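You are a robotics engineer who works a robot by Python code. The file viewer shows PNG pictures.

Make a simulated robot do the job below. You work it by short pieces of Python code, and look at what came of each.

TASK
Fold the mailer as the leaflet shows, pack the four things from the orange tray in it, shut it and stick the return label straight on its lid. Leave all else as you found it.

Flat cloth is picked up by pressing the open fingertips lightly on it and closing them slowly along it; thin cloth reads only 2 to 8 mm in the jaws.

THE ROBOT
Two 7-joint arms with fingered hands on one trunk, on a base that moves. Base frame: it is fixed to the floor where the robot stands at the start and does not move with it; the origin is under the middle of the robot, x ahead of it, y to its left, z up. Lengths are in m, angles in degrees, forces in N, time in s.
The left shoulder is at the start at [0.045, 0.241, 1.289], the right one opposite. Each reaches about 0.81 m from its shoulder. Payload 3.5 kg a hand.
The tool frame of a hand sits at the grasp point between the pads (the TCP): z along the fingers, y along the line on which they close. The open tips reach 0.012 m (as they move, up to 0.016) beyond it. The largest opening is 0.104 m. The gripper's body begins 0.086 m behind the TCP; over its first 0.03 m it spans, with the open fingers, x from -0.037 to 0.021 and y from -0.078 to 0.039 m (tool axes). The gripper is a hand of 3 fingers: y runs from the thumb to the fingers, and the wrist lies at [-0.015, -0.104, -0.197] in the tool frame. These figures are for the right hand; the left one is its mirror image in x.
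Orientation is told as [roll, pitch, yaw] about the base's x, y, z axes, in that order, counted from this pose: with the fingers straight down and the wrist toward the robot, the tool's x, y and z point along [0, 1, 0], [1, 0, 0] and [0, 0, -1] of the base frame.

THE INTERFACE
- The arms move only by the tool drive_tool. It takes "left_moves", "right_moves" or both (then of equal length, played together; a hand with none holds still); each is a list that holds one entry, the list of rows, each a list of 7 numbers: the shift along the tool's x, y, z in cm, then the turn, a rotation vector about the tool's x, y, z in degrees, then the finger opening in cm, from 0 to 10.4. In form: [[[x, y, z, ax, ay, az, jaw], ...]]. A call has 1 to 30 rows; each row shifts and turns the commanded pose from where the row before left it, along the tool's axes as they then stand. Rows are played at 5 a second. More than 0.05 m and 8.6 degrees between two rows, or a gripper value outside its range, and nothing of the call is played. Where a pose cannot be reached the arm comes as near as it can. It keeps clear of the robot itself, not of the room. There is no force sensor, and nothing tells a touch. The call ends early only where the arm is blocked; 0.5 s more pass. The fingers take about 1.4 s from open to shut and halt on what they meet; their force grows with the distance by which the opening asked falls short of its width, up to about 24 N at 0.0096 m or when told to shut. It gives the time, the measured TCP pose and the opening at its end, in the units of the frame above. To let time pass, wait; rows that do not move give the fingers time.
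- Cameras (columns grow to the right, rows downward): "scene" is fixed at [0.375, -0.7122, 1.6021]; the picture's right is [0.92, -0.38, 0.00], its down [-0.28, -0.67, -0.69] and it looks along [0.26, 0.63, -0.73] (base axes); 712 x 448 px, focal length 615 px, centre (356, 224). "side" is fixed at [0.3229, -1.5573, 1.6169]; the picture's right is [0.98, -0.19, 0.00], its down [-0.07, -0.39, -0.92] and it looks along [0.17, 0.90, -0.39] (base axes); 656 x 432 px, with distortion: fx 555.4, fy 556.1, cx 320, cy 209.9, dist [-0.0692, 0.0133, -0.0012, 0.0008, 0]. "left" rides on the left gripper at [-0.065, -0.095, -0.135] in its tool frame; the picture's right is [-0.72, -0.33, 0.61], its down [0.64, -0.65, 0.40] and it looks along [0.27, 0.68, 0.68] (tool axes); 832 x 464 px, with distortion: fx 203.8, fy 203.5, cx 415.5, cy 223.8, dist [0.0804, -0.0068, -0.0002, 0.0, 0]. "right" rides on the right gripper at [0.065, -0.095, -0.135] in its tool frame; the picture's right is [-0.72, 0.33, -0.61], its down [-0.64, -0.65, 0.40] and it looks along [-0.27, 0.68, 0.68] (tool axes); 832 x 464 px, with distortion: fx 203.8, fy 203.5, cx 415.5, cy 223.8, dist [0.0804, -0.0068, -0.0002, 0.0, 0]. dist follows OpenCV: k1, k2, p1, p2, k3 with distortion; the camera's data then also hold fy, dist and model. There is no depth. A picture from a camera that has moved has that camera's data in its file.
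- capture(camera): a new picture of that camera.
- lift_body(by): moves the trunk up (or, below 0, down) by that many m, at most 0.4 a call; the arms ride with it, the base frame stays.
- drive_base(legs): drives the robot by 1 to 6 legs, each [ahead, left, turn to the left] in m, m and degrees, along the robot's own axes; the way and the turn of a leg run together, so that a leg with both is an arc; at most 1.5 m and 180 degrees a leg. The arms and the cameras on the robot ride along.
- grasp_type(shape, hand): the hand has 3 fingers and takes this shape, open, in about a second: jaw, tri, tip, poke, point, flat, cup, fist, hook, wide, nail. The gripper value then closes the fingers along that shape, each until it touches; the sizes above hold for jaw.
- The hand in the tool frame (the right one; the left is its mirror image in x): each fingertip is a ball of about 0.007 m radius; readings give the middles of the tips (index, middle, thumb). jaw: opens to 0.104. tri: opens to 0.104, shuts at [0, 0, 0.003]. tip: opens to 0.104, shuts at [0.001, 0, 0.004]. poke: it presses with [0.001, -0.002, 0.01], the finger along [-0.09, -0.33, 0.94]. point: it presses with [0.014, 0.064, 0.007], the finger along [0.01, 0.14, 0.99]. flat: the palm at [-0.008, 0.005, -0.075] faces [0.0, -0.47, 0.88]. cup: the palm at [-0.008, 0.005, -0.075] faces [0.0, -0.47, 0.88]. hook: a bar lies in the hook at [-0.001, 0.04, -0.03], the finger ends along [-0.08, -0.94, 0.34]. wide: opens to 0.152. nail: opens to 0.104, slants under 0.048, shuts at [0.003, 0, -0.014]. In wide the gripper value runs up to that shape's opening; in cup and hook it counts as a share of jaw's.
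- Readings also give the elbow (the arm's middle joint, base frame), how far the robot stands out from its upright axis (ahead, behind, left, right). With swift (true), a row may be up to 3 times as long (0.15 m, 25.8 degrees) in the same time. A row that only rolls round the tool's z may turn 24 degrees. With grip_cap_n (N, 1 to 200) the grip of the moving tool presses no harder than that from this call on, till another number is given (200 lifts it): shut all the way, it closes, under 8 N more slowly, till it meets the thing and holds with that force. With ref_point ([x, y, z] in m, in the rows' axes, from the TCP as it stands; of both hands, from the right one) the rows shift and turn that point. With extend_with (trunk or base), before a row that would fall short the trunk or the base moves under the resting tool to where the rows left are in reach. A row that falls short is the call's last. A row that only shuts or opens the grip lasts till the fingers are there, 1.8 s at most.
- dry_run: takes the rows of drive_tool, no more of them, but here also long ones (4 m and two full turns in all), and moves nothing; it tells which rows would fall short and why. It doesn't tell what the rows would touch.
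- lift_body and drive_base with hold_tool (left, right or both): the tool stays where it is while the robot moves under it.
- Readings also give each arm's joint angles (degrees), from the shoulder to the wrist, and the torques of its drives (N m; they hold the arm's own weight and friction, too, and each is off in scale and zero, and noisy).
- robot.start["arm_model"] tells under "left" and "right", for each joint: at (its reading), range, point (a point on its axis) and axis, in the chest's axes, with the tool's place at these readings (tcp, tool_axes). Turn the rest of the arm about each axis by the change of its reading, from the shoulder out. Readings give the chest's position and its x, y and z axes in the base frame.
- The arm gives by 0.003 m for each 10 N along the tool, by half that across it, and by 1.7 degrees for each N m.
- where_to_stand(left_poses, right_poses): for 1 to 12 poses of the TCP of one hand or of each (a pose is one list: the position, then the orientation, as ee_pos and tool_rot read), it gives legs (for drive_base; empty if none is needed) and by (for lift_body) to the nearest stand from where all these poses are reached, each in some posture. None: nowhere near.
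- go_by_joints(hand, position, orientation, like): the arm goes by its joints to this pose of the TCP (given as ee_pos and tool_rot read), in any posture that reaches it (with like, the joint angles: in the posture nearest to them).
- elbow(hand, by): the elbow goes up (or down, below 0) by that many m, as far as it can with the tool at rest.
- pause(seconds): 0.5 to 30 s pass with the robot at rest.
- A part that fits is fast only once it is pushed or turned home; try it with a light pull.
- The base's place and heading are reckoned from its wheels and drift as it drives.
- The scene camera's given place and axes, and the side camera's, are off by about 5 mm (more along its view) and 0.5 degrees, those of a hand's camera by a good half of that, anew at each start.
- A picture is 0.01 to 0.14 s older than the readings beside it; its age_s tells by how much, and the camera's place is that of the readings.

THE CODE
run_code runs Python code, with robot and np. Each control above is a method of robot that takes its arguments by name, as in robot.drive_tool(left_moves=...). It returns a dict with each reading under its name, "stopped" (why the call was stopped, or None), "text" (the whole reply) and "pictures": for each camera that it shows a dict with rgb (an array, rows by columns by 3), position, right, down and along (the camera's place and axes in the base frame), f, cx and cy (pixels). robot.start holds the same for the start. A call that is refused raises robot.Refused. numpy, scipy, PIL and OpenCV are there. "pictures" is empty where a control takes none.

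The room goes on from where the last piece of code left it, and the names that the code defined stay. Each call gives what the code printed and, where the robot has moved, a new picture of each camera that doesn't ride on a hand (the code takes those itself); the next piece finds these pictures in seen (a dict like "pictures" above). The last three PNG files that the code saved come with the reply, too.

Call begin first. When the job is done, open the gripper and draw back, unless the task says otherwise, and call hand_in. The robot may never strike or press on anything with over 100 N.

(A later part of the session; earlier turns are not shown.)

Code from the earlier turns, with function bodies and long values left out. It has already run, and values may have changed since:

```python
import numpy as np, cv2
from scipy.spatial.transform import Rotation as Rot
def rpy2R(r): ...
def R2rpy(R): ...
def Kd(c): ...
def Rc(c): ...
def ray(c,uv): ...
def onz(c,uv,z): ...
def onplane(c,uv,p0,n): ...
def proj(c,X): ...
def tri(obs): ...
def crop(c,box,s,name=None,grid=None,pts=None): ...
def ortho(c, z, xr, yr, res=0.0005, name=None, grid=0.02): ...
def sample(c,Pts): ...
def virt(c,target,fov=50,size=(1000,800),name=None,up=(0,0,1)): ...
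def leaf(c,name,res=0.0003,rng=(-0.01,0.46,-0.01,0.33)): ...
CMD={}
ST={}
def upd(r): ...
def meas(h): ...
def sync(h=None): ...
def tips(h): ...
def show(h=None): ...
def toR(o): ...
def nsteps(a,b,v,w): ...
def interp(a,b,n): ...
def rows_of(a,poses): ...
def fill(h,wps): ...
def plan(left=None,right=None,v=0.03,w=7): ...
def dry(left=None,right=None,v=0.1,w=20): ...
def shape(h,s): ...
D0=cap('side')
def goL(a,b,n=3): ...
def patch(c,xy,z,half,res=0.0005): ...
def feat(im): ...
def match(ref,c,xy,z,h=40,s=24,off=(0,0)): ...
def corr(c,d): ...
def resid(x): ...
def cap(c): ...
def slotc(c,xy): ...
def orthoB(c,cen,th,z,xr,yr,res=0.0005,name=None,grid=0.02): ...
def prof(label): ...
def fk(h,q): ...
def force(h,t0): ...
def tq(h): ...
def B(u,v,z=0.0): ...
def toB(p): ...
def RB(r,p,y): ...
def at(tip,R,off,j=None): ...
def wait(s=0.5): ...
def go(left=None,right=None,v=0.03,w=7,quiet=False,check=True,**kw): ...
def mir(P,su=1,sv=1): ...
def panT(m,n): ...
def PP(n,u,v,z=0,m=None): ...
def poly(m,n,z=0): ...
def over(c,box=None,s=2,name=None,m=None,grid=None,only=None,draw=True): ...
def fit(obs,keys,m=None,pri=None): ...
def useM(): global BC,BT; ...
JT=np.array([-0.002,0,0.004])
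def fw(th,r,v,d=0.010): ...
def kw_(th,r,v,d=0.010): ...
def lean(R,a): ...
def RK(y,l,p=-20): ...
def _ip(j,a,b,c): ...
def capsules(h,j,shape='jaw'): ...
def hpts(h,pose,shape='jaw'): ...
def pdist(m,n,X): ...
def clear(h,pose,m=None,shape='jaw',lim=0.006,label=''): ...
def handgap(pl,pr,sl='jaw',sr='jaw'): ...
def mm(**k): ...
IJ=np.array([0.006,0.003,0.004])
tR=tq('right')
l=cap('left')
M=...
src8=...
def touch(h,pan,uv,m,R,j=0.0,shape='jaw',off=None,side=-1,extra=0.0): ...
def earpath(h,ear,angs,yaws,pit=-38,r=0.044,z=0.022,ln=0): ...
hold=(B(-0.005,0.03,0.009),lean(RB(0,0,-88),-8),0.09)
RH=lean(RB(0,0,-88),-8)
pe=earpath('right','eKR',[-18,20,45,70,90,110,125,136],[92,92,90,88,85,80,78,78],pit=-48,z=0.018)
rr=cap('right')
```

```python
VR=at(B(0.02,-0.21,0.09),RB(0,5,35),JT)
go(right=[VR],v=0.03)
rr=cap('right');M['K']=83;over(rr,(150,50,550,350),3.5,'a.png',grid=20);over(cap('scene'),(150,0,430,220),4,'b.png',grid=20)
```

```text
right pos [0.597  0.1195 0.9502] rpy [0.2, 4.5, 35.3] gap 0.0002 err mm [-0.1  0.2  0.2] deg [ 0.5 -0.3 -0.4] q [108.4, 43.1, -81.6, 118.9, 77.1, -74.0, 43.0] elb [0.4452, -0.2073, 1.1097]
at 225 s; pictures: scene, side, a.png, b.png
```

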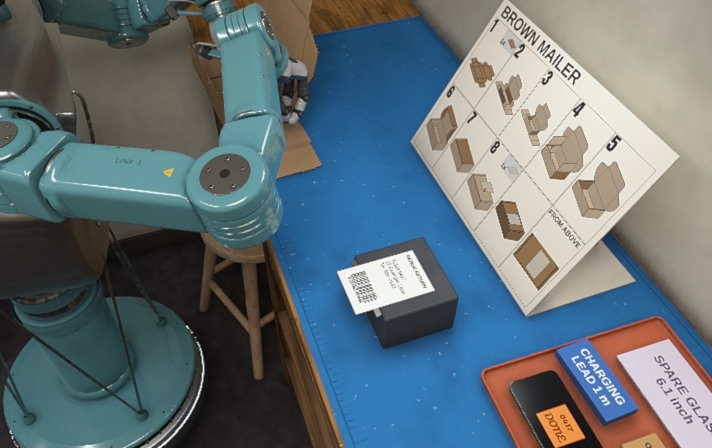

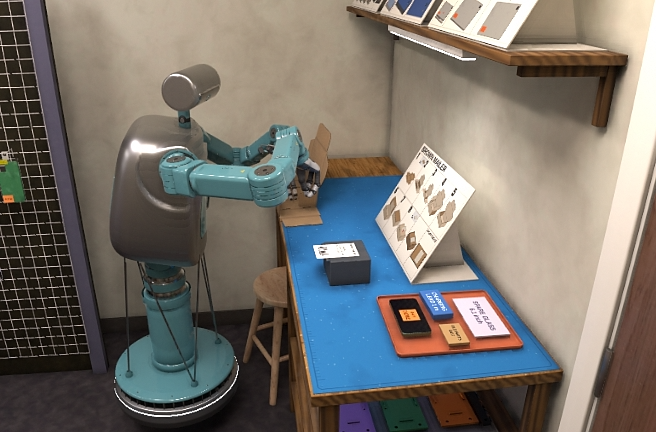

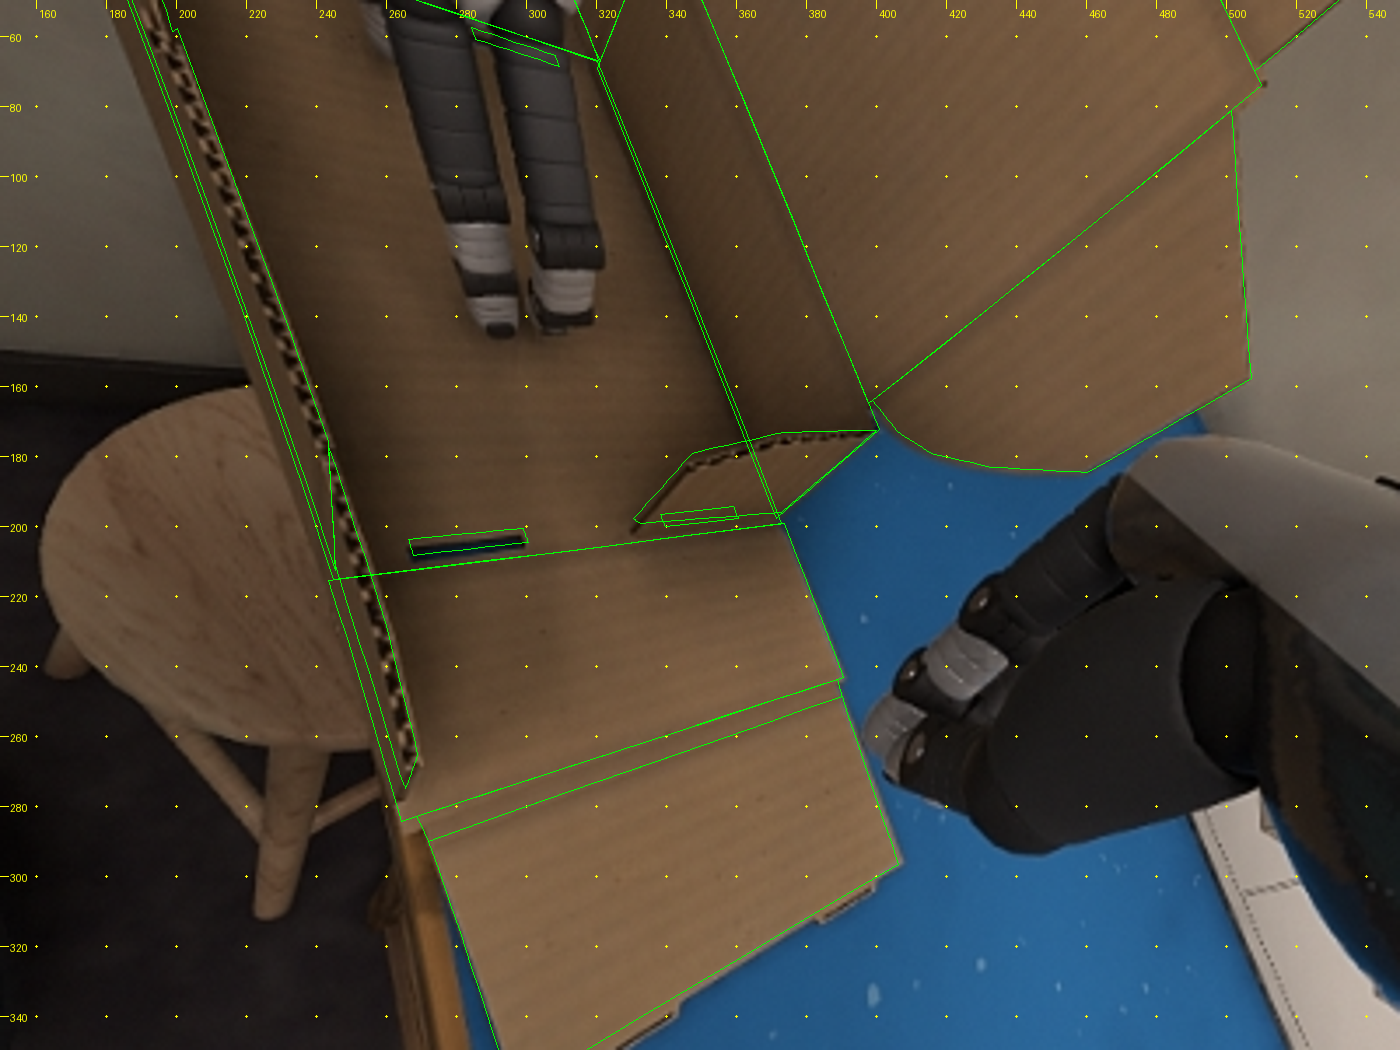

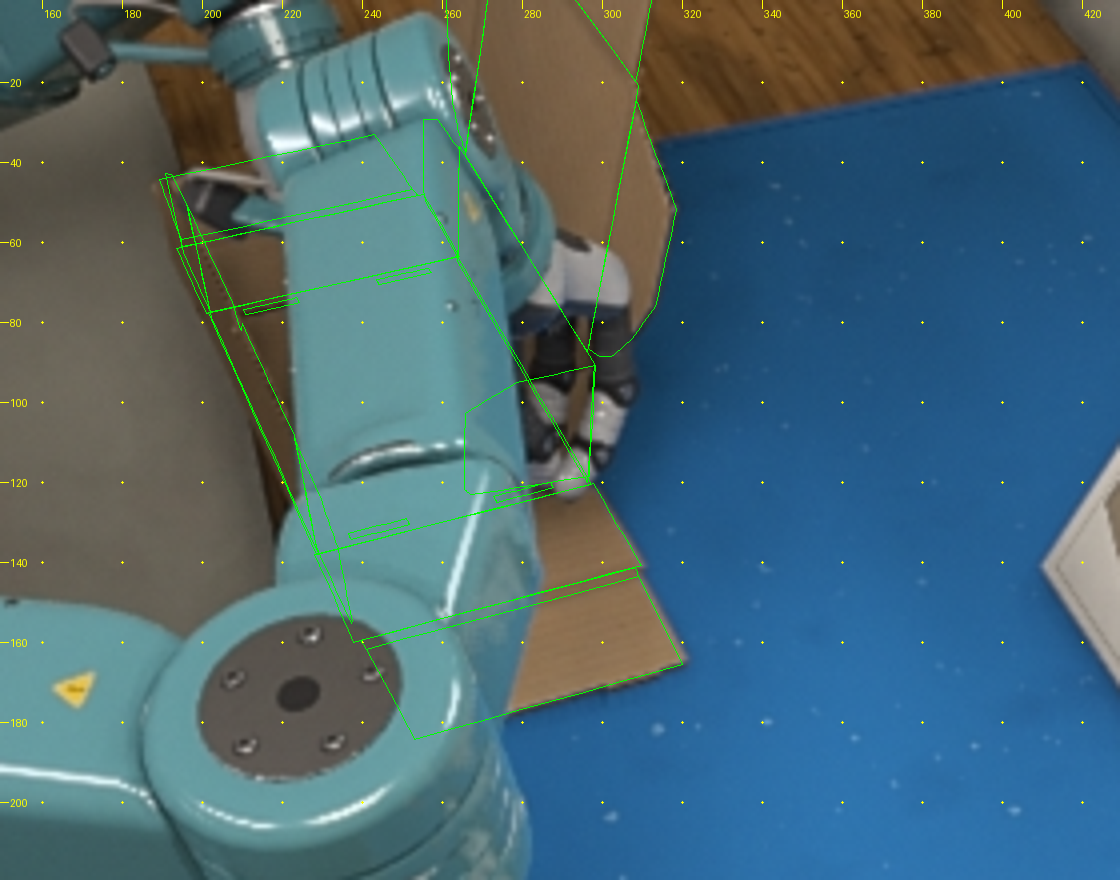

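```python
M['eKR']=86
go(left=[(B(-0.005,0.03,0.022),RH)],v=0.008,quiet=True)
r=upd(robot.lift_body(by=0.10,hold_tool='both'));print(r['stopped'],ST['chest position']);sync()
go(left=[(B(-0.005,0.03,0.004),RH)],v=0.008)
pe=earpath('right','eFR',[-18,20,45,70,90,110,125,138],[80,80,82,85,90,95,98,98],pit=-48,z=0.018)
print([handgap(hold,p) for p in pe])
go(right=[at(B(-0.10,-0.22,0.09),RB(0,-35,70),JT),(pe[0][0]+[-0.005,-0.03,0.02],pe[0][1]),pe[0]],v=0.025)
go(right=pe[1:],v=0.01);print(toB(tips('right')))
go(right=[pe[5],pe[4],at(B(-0.025,-0.15,0.03),pe[4][1],JT),at(B(-0.01,-0.19,0.07),RB(0,-30,80),JT)],v=0.015,quiet=True)
go(right=[VR],v=0.03,quiet=True)
M['eFR']=88;rr=cap('right');over(rr,(150,50,550,350),3.5,'a.png',grid=20)
```

```text
None [0.1514, 0.218, 1.1893]
left pos [0.5687 0.3562 0.8651] rpy [8.4, -0.7, -87.6] gap 0.0889 err mm [-1.3 -0.9  5.1] deg [-0.4 -0.4 -0.3] q [41.3, 33.8, -34.5, 104.2, 70.6, -79.3, -49.2] elb [0.3326, 0.6155, 0.9804]
-18 right eFR:mid0 +0,mid1 +0,mid2 +2
20 right eFR:mid1 +0,mid2 +1,mid0 +4
45 right eFR:mid1 +0,mid2 +1,mid0 +6
70 right eFR:mid1 +0,mid2 +1
90 right eFR:mid1 +0,mid2 +1,idx2 +2
110 right eFR:idx2 +0,mid1 +2,mid2 +3
125 right eFR:idx2 +0,idx1 +3,mid1 +6
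138 right eFR:idx2 +0,idx1 +3
[('mid0', 'mid1', 127), ('mid0', 'mid1', 120), ('mid0', 'mid1', 107), ('mid0', 'mid1', 88), ('mid0', 'mid1', 69), ('mid0', 'mid1', 53), ('mid0', 'mid1', 43), ('mid0', 'mid1', 36)]
right pos [0.4702 0.1804 0.8762] rpy [0.3, -47.8, 80.6] gap 0.0002 err mm [-2.7 -1.3  0.8] deg [-0.2  0.2  0.1] q [29.2, 49.2, -55.8, 109.7, 139.5, -30.0, -98.3] elb [0.2672, -0.2369, 0.9939]
right pos [0.544  0.2355 0.8776] rpy [0.3, -47.5, 98.4] gap 0.0002 err mm [-2.9 -4.3  1.6] deg [-0.5  0.1 -0.1] q [50.4, 26.9, -60.9, 75.3, 137.6, -58.0, -95.5] elb [0.3706, -0.1351, 0.9886]
[[-0.0386 -0.0896  0.0204]
 [-0.0211 -0.0876  0.0197]
 [-0.0304 -0.0909  0.0199]]
at 241 s; pictures: scene, side, a.png
```

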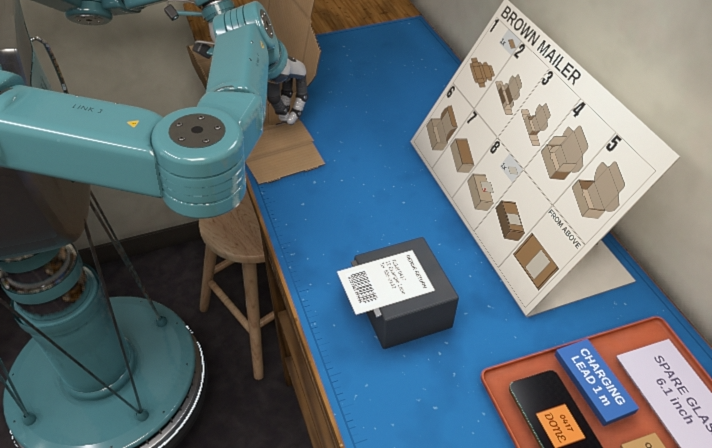

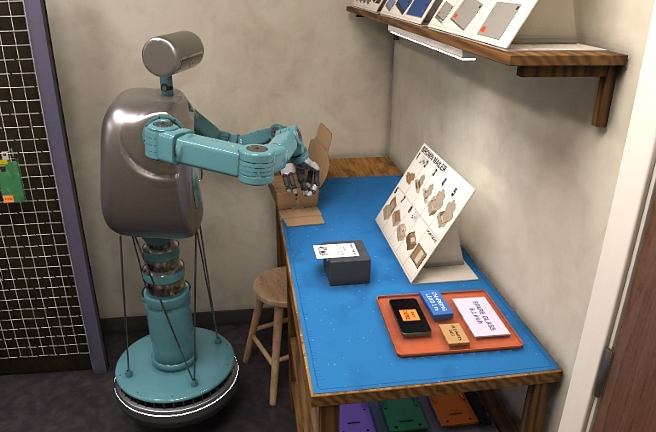

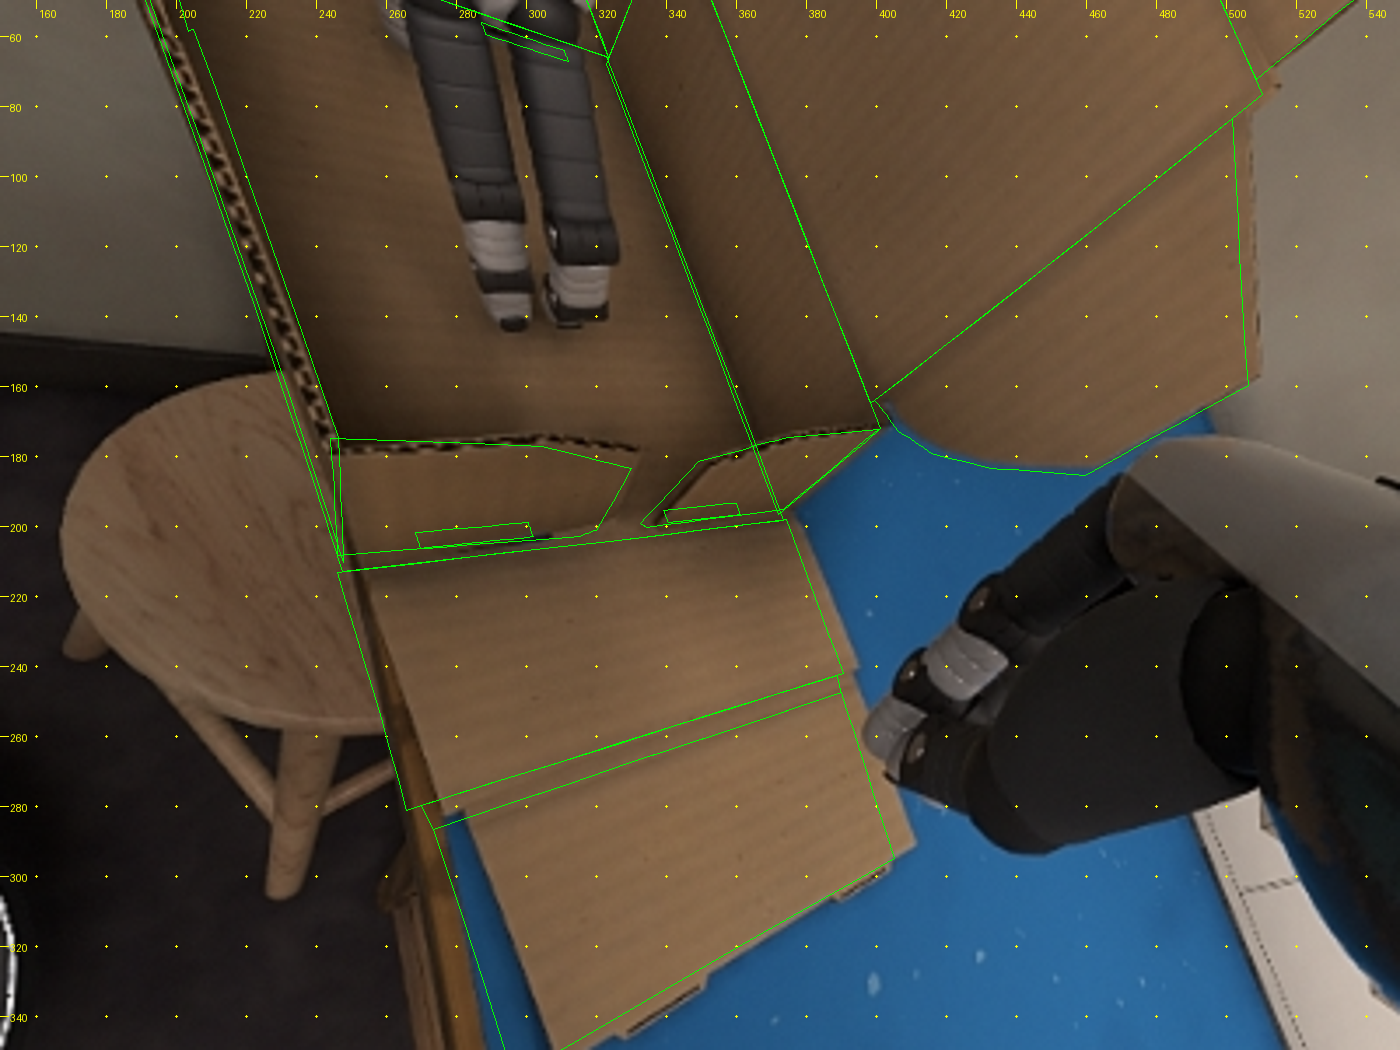

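```python
Sx=cap('scene')
M=fit([(rr,('IR',.063,-.25),(410.5,291)),(rr,('SR',.07,-.177),(394.5,240.5)),(rr,('SR',-.07,-.177),(276,282)),(rr,('eFR',-.119,-.17),(332,177)),(rr,('F',-.137,-.106),(246,177)),(rr,('lid',.271,-.096),(515,74)),(rr,('wR',.244,-.156),(510,158)),(rr,('K',.137,-.106),(404,172)),(rr,('eKR',.119,-.17),(352,181)),(rr,('F',-.137,-.01),(200,58))],['x','y','rz','F','K','lid','eFR','eKR']);useM()
go(left=[(B(-0.005,0.03,0.022),)],v=0.008,quiet=True)
VL=at(B(0.02,0.21,0.09),RB(0,5,-35),JT*[-1,1,1])
go(left=[(B(-0.01,0.04,0.11),),(VL[0],VL[1],0.0)],v=0.03);print(ST['stands out'])
RHR=lean(RB(0,0,88),-8);holdR=(B(-0.005,-0.025,0.009),RHR,0.07);clear('right',holdR)
go(right=[(B(-0.01,-0.04,0.11),RHR,0.07),(B(-0.005,-0.025,0.025),)],v=0.025);tR=tq('right')
go(right=[(B(-0.005,-0.025,0.003),)],v=0.006);print(force('right',tR))
l=cap('left');over(l,(280,20,730,350),3.2,'a.png',grid=20)
```

```text
{'x': 0.5794, 'y': 0.3266, 'rz': 1.8, 'F': 83.7, 'K': 84.4, 'lid': -8.0, 'eFR': 91.9, 'eKR': 87.4} res [-0.6  0.5  0.  -0.4  0.5 -2.2 -0.9  0.3 -0.5  0.5 -3.4  1.  -2.  -0.  -0.3 -0.7  0.5 -0.2  0.4  1.3]
left pos [0.5916 0.5335 0.9497] rpy [0.1, 5.1, -33.2] gap 0.0081 err mm [-0.2 -1.7 -0.3] deg [ 0.1  0.  -0.1] q [39.8, 52.4, -17.2, 108.9, 66.3, -85.2, -4.2] elb [0.2892, 0.6942, 1.0398]
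[0.55, 0.24, 0.551, 0.478]
 right base:idx2 -2,thb2 -1,mid2 +0; TABLE:idx2 +1
right pos [0.5719 0.299  0.8813] rpy [-7.6, 0.2, 90.1] gap 0.0682 err mm [-3.3 -2.4  0.3] deg [-0.5  0.4  0.2] q [84.0, 13.6, -92.0, 87.1, 81.2, -46.8, -20.3] elb [0.4615, -0.0645, 1.1162]
right pos [0.5724 0.3008 0.8651] rpy [-7.7, -0.7, 90.2] gap 0.0675 err mm [-2.8 -0.6  6.1] deg [0.4 0.3 0.3] q [81.8, 13.4, -92.2, 85.7, 80.6, -45.0, -21.8] elb [0.4578, -0.0634, 1.1047]
[-0.4068  1.7046 12.6359]
at 250 s; pictures: scene, side, a.png
```

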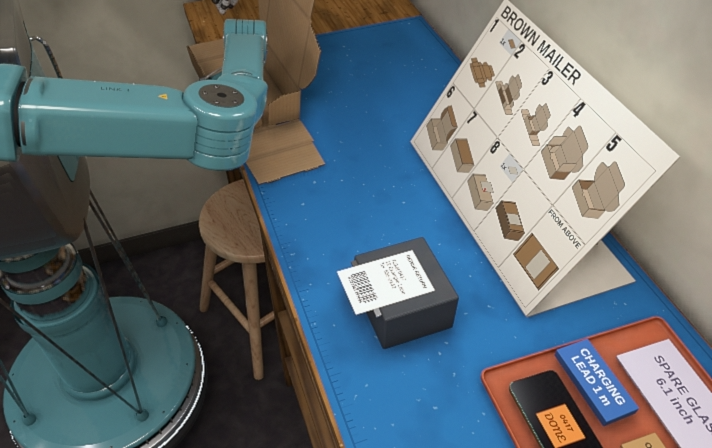

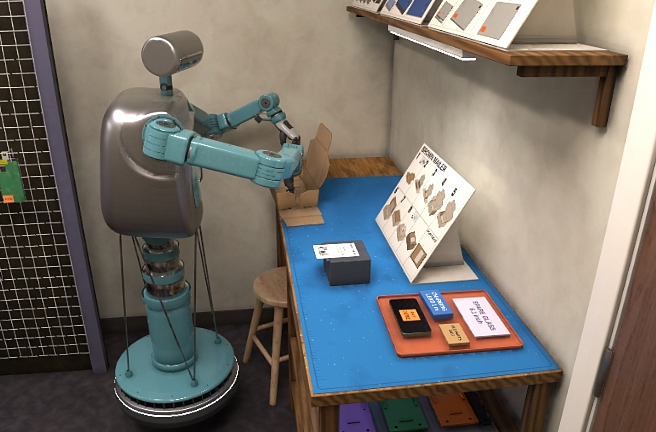

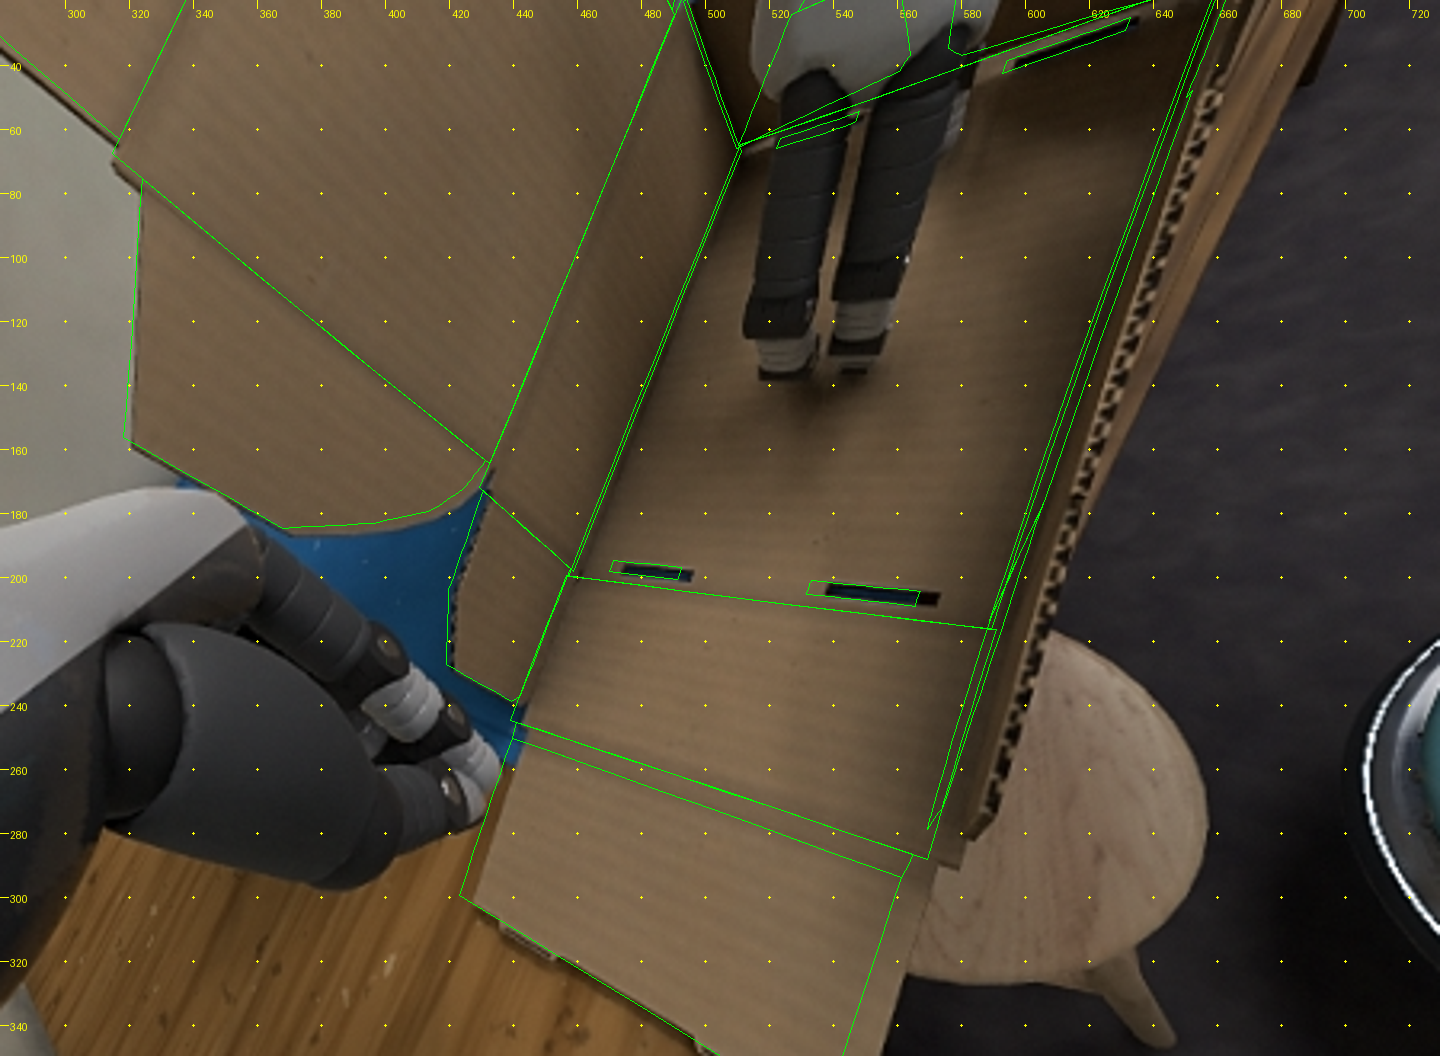

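```python
print(onz(D0,(270,161),0.851),onz(D0,(388,157),0.851))
M=fit([(l,('IL',.063,.25),(427,302)),(l,('SL',.07,.177),(443,246)),(l,('SL',-.07,.177),(579,291)),(l,('base',-.0365,.102),(555,205.5)),(l,('base',.0365,.102),(485,198.5)),(l,('F',-.137,.106),(614,176)),(l,('F',-.137,.01),(655,50)),(l,('lid',.271,.096),(315,70)),(l,('wL',.244,.156),(321,158))],['x','y','rz','F','K']);useM()
go(right=[(B(-0.005,-0.025,0.025),)],v=0.008,quiet=True)
go(right=[(B(-0.01,-0.04,0.11),),(B(-0.02,-0.26,0.14),RB(0,-10,60))],v=0.03,quiet=True)
Rp=RB(0,-6,0);pw=PP('F',-0.069-0.048,0.032,-0.0015)
pose=at(pw,Rp,[0,0,0.003],0.04);clear('left',pose)
dry(left=[(pose[0]+[0,0.02,0.06],Rp,0.04),pose,(pose[0]+[-0.016,-0.08,0],)])
```

```text
[0.5437 0.7816 0.851 ] [1.0731 0.7396 0.851 ]
{'x': 0.5746, 'y': 0.327, 'rz': 2.3, 'F': 86.5, 'K': 83.2} res [-0.2  0.8 -0.5  0.6  0.1  0.3 -0.1  0.2 -0.2  0.1 -2.3 -0.8  0.8 -3.5  0.6 -0.2 -1.5  0.3]
 left 
left hand would fall short: row 2, 3 (row 2: joint 4 at its end (1 is at the shoulder); short by 0.031 m and 6.0 degrees; another posture of the arm reaches the last pose; with extend_with the robot looks for a place from which the rows are in reach)
left fingertips at the last pose, as now bent (base frame): [[0.486, 0.268, 0.902], [0.485, 0.285, 0.903], [0.482, 0.276, 0.905]]
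at 254 s; pictures: scene, side
```

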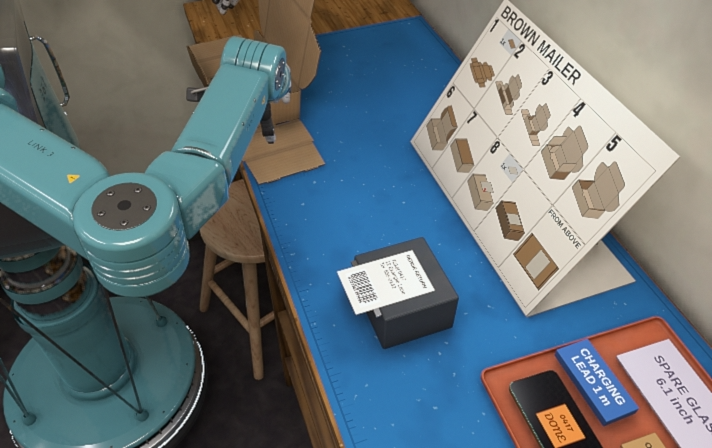

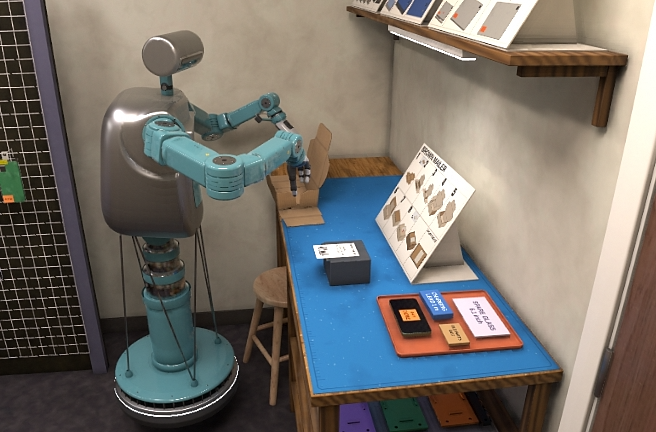

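```python
Rp=RB(0,-4,0);pw=PP('F',-0.069-0.048,-0.03,-0.0015)
pose=at(pw,Rp,[0,0,0.003],0.04);clear('right',pose)
def moved(pose,x,y,rz):
    Rz=Rot.from_euler('z',rz-M['rz'],degrees=True).as_matrix()
    return (Rz@(pose[0]-[M['x'],M['y'],0])+[x,y,0],Rz@pose[1])
tgt=(0.563,0.25,-2.3);pm=moved(pose,*tgt)
dry(right=[(pose[0]+[0,-0.05,0.07],Rp,0.04),(pose[0]+[0,0,0.05],),pose,pm])
go(right=[(pose[0]+[0,-0.05,0.07],Rp,0.04),(pose[0]+[0,0,0.05],),pose],v=0.025)
go(right=[(None,None,0.0)],grip_cap_n=12);print(ST['right_fingertips'])
go(right=[pm],v=0.008,w=2)
M.update(x=tgt[0],y=tgt[1],rz=tgt[2]);useM()
l=cap('left');over(l,(280,20,730,350),3.2,'a.png',grid=20)
```

```text
right 
every row is in reach
right fingertips at the last pose, as now bent (base frame): [[0.529, 0.226, 0.906], [0.528, 0.209, 0.906], [0.444, 0.223, 0.901]]
right pos [0.5023 0.2913 0.9061] rpy [-0.3, -3.9, 2.7] gap 0.0408 err mm [-1.  -2.8  0.2] deg [-0.3  0.1  0.3] q [86.8, 0.4, -99.5, 111.4, 37.5, -99.6, 108.1] elb [0.4646, 0.0069, 1.1232]
right pos [0.5004 0.2926 0.906 ] rpy [-0.3, -3.9, 2.8] gap 0.0019 err mm [-2.9 -1.5  0.1] deg [-0.3  0.1  0.4] q [86.7, 0.3, -99.4, 111.5, 37.5, -99.7, 108.1] elb [0.4648, 0.01, 1.1267]
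[[0.0066, 0.0093, 0.0029], [-0.0115, 0.0087, 0.0044], [-0.0001, -0.0055, 0.0025]]
right pos [0.4872 0.2217 0.9075] rpy [-0.1, -3.6, -1.8] gap 0.0019 err mm [-2.  -1.2  1.6] deg [-0.1  0.4  0.5] q [86.3, 11.2, -100.4, 124.9, 36.6, -104.7, 113.6] elb [0.4642, -0.0496, 1.1243]
at 262 s; pictures: scene, side, a.png
```

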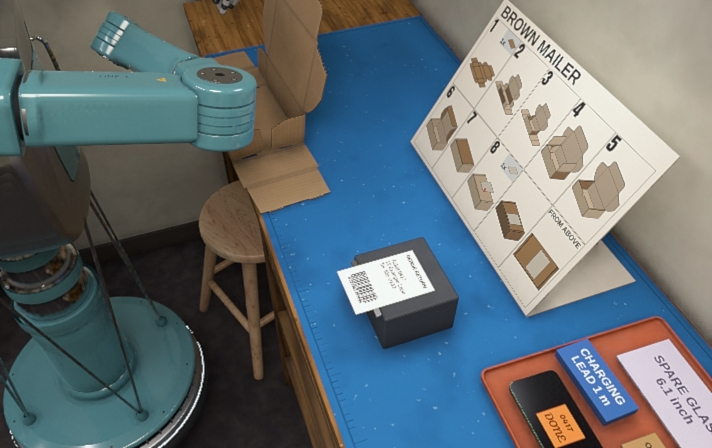

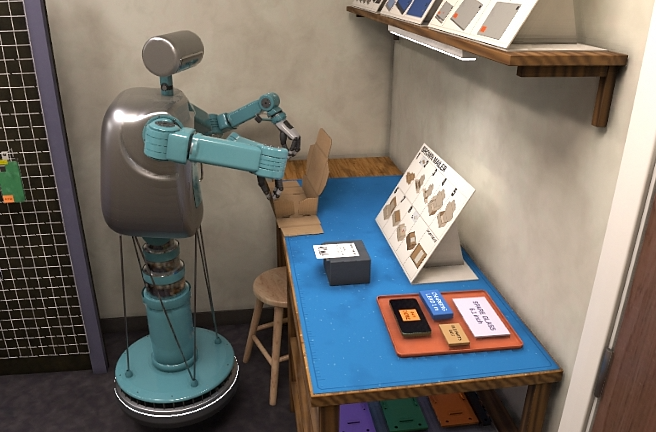

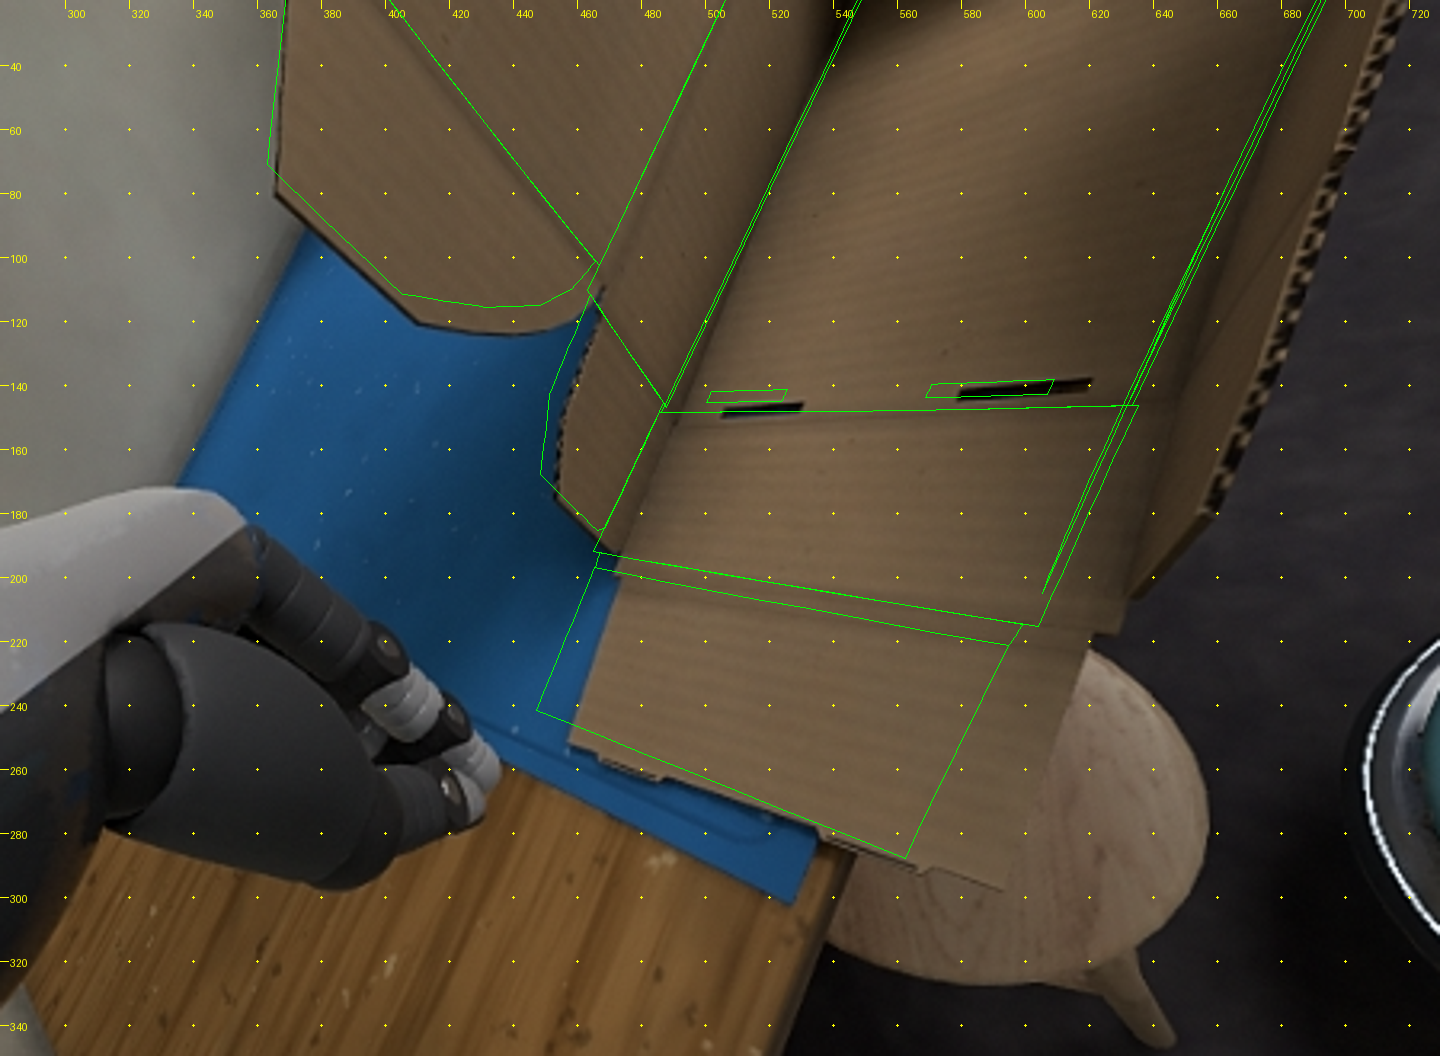

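```python
Rz=Rot.from_euler('z',-3.5,degrees=True).as_matrix()
go(right=[(CMD['right'][0]+[0.004,0.003,-0.001],Rz@CMD['right'][1])],v=0.003,w=1)
go(right=[(None,None,0.04)],grip_cap_n=200,quiet=True)
go(right=[(CMD['right'][0]+[0.005,0,0.05],)],v=0.015,quiet=True)
RHR=lean(RB(0,0,88),-8)
go(right=[(B(-0.015,-0.04,0.11),RHR,0.07)],v=0.03)
l=cap('left');over(l,(280,20,730,350),3.2,'a.png',grid=20)
```

```text
right pos [0.4904 0.2228 0.9065] rpy [-0.3, -3.7, -5.4] gap 0.0016 err mm [-2.8 -3.1  1.6] deg [-0.3  0.3  0.4] q [86.2, 9.5, -100.1, 122.9, 37.8, -106.5, 116.0] elb [0.4659, -0.0414, 1.1213]
right pos [0.5448 0.2076 0.968 ] rpy [-7.7, -0.1, 85.7] gap 0.0704 err mm [-1.6 -3.   2. ] deg [-0.2  0.3 -0. ] q [109.2, 30.9, -108.1, 110.5, 93.0, -37.5, -9.6] elb [0.4404, -0.1508, 1.2344]
at 269 s; pictures: scene, side, a.png
```

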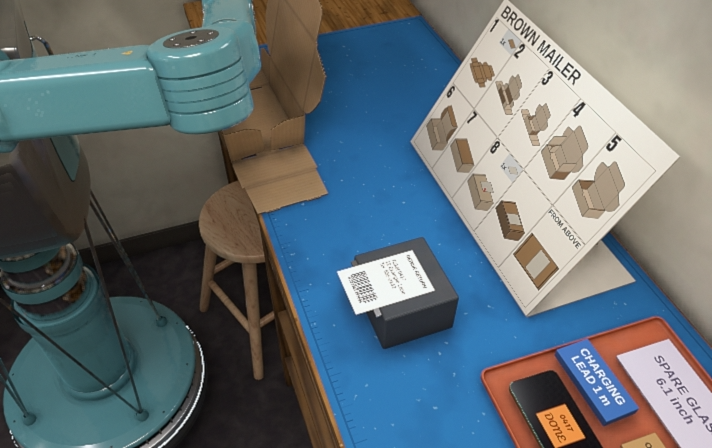

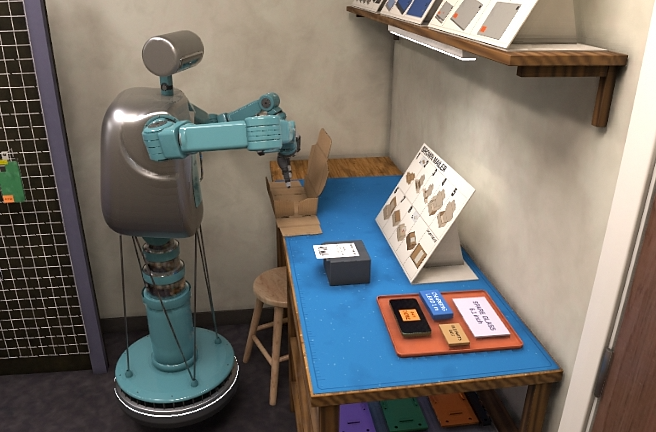

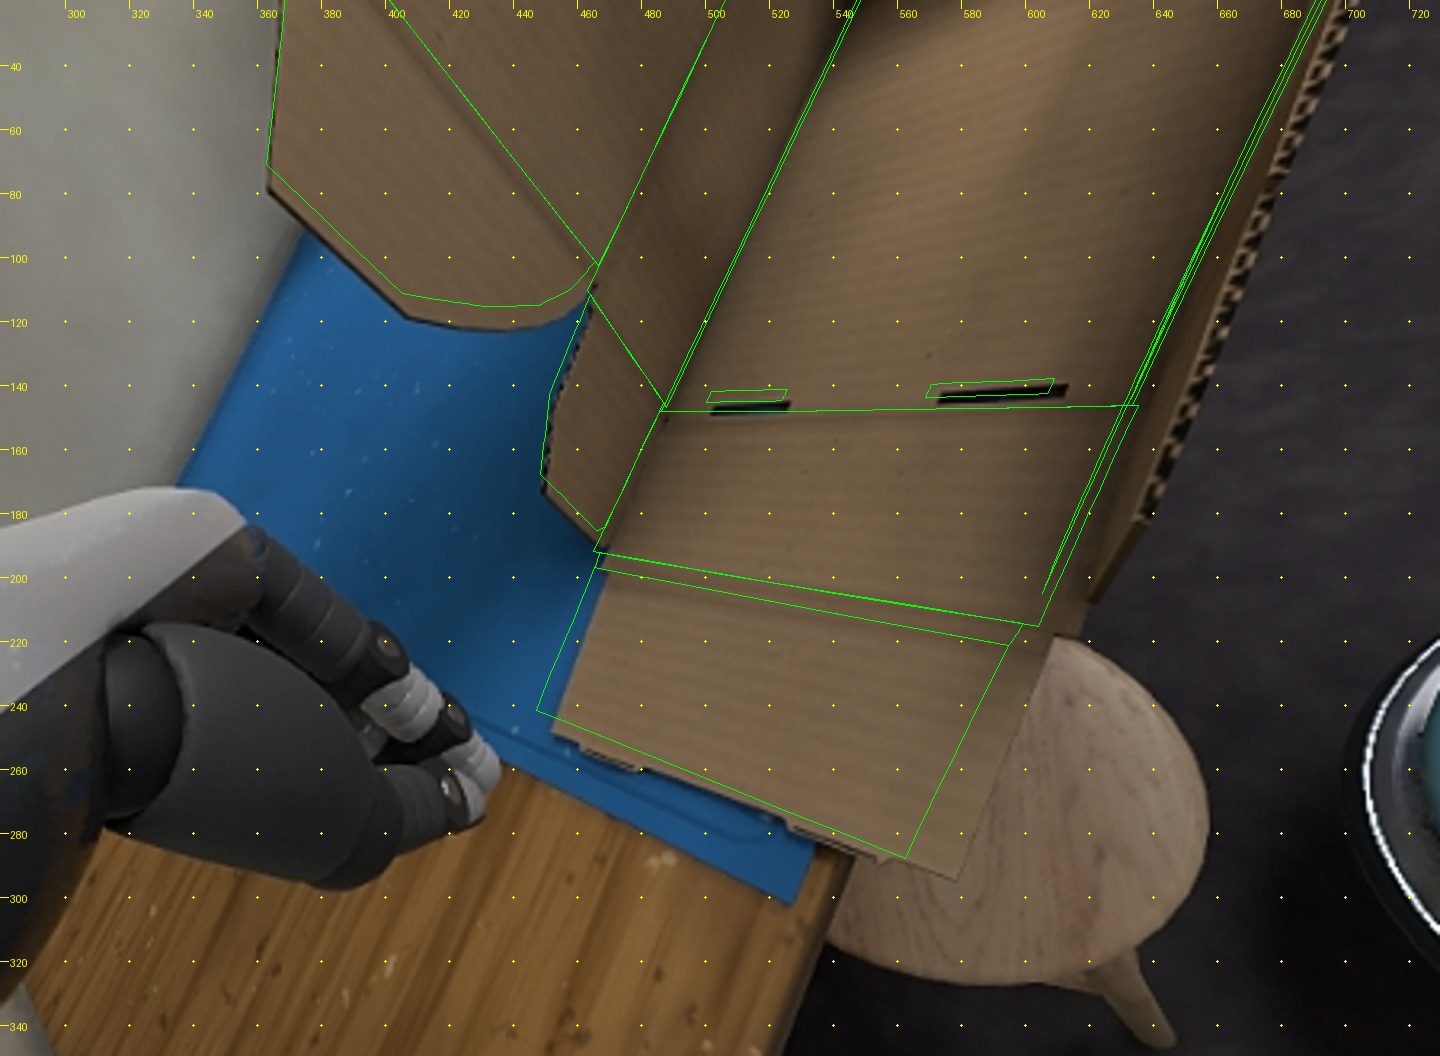

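```python
M=fit([(l,('IL',.063,.25),(452,248.5)),(l,('IL',-.063,.25),(578,294.5)),(l,('SL',.07,.177),(467,197)),(l,('SL',-.07,.177),(618,218.5)),(l,('base',-.0365,.102),(593,143)),(l,('base',.0365,.102),(514,147)),(l,('eFL',-.119,.17),(634,182)),(l,('K',.137,.106),(464,113)),(l,('wL',.244,.156),(363,78))],['x','y','rz','F','K']);useM()
RHR=lean(RB(0,0,88),-8);holdR=(B(0.0,-0.025,0.009),RHR,0.07);clear('right',holdR)
go(right=[(B(0.0,-0.025,0.025),RHR)],v=0.025,quiet=True);tR=tq('right')
go(right=[(B(0.0,-0.025,0.002),)],v=0.006);print(force('right',tR))
pe=earpath('left','eKL',[-18,20,45,70,90,110,125,137],[-90,-90,-90,-88,-85,-80,-78,-78],pit=-46,z=0.018)
print([handgap(p,holdR) for p in pe])
dry(left=[at(B(0.09,0.21,0.07),RB(0,-35,-80),JT),(pe[0][0]+[0.005,0.025,0.02],pe[0][1])]+pe)
```

```text
{'x': 0.5628, 'y': 0.2536, 'rz': 0.1, 'F': 84.9, 'K': 82.9} res [-0.1 -0.1  0.2  0.7  1.   0.  -1.2 -0.6  0.1 -0.4  0.5 -0.2 -0.   0.1 -0.   2.  -0.1 -0.3]
 right base:idx2 -2,thb2 -1,mid2 +0; TABLE:idx2 +1
right pos [0.5606 0.2275 0.8668] rpy [-8.0, -0.7, 88.4] gap 0.0696 err mm [-2.3 -1.1  8.8] deg [ 0.4 -0.   0.3] q [97.0, 24.0, -112.9, 98.7, 88.1, -28.8, -17.0] elb [0.456, -0.1206, 1.1751]
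[ 0.6676  2.174  11.8228]
-18 left eKL:idx0 +0,idx1 +1
20 left eKL:idx1 +0,idx0 +1,idx2 +2
45 left eKL:idx1 +0,idx2 +0,idx0 +6
70 left eKL:idx2 +0,idx1 +2,mid1 +3
90 left eKL:mid1 +0,mid2 +1,idx2 +1
110 left eKL:mid1 +0,mid2 +1,idx2 +5
125 left eKL:mid1 +0,mid2 +1
137 left eKL:mid1 +0,mid2 +1
[('idx2', 'mid1', 127), ('idx2', 'mid0', 119), ('idx2', 'mid0', 105), ('idx2', 'mid0', 86), ('idx2', 'mid0', 70), ('idx1', 'mid0', 55), ('idx1', 'mid0', 44), ('idx1', 'mid0', 36)]
left hand would fall short: row 5, 6 (row 5: the arm is stretched; short by 0.017 m and 4.0 degrees; another posture of the arm reaches the last pose; with extend_with the robot looks for a place from which the rows are in reach)
left fingertips at the last pose, as now bent (base frame): [[0.582, 0.335, 0.88], [0.599, 0.34, 0.88], [0.589, 0.341, 0.879]]
at 272 s; pictures: scene, side
```

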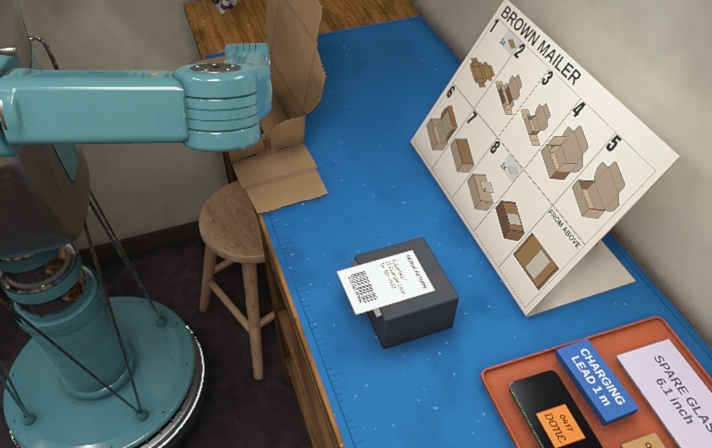

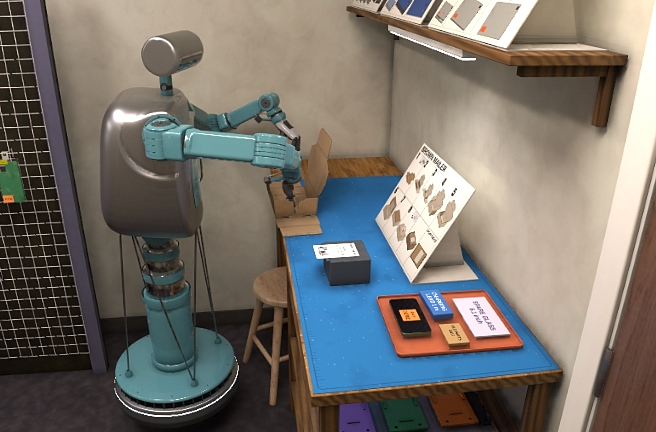

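```python
pe=earpath('left','eKL',[-14,20,45,70,90,110,125,137],[-74,-78,-82,-85,-85,-80,-78,-78],pit=-44,z=0.018)
app=[at(B(0.08,0.225,0.07),RB(0,-25,-60),JT),(pe[0][0]+[0.003,0.03,0.015],pe[0][1]),pe[0]]
for p in app: clear('left',p)
dry(left=app+pe)
for p in app:
    go(left=[p],v=0.025,quiet=True);print(ST['stands out'],ST['left_elbow'])
    assert ST['stands out'][2]<0.565
go(left=pe[1:],v=0.01);print(toB(tips('left')),ST['stands out'])
go(left=[pe[5],pe[4],at(B(0.02,0.15,0.03),pe[4][1],JT),at(B(-0.01,0.19,0.07),RB(0,-30,-80),JT)],v=0.015,quiet=True);print(ST['stands out'])
M['eKL']=87
pe=earpath('left','eFL',[-18,20,45,70,90,110,125,138],[-70,-75,-80,-85,-90,-95,-98,-98],pit=-46,z=0.018)
app=[at(B(-0.09,0.21,0.09),RB(0,-35,-70),JT),(pe[0][0]+[-0.005,0.02,0.02],pe[0][1]),pe[0]]
for p in app: clear('left',p)
dry(left=app+pe)
l=cap('left');over(l,None,1.5,'a.png',grid=50)
```

```text
-14 left eKL:idx0 +0,idx1 +2,thb1 +3
20 left eKL:idx1 +0,idx0 +0,idx2 +4
45 left eKL:idx1 +0,idx2 +1,idx0 +4
70 left eKL:idx2 +0,idx1 +1,mid1 +3
90 left eKL:mid1 +0,mid2 +1,idx2 +2
110 left eKL:mid1 +0,mid2 +1,mid0 +5
125 left eKL:mid1 +0,mid2 +1,mid0 +5
137 left eKL:mid1 +0,mid2 +1,mid0 +5
 left 
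 left 
 left 
every row is in reach
left fingertips at the last pose, as now bent (base frame): [[0.582, 0.335, 0.88], [0.598, 0.34, 0.88], [0.589, 0.342, 0.879]]
[0.574, 0.24, 0.499, 0.408] [0.2969, 0.6501, 0.9871]
[0.597, 0.24, 0.464, 0.407] [0.3545, 0.5814, 0.986]
[0.595, 0.24, 0.433, 0.407] [0.3524, 0.5683, 0.9707]
left pos [0.588  0.3411 0.8825] rpy [0.4, -44.3, -78.4] gap 0.0003 err mm [-1.  -0.5  1.5] deg [-0.2 -0.3 -0.2] q [25.5, 22.1, -8.4, 85.1, 101.7, -74.2, -77.4] elb [0.2804, 0.5693, 0.928]
[[0.0192 0.0816 0.0249]
 [0.0362 0.0865 0.025 ]
 [0.0268 0.0878 0.024 ]] [0.513, 0.24, 0.413, 0.407]
[0.496, 0.24, 0.501, 0.407]
-18 left eFL:mid0 +0,mid1 +1,mid2 +4
20 left eFL:mid1 +0,mid2 +1,mid0 +2
45 left eFL:mid1 +0,mid2 +1,mid0 +4
70 left eFL:mid1 +0,mid2 +1,mid0 +6
90 left eFL:mid1 +0,mid2 +1,idx2 +3
110 left eFL:idx2 +0,mid1 +2,mid2 +3
125 left eFL:idx2 +0,idx1 +4,mid1 +6
138 left eFL:idx2 +0,idx1 +3
 left 
 left 
 left 
every row is in reach
left fingertips at the last pose, as now bent (base frame): [[0.523, 0.336, 0.878], [0.54, 0.335, 0.878], [0.532, 0.34, 0.878]]
at 284 s; pictures: scene, side, a.png
```

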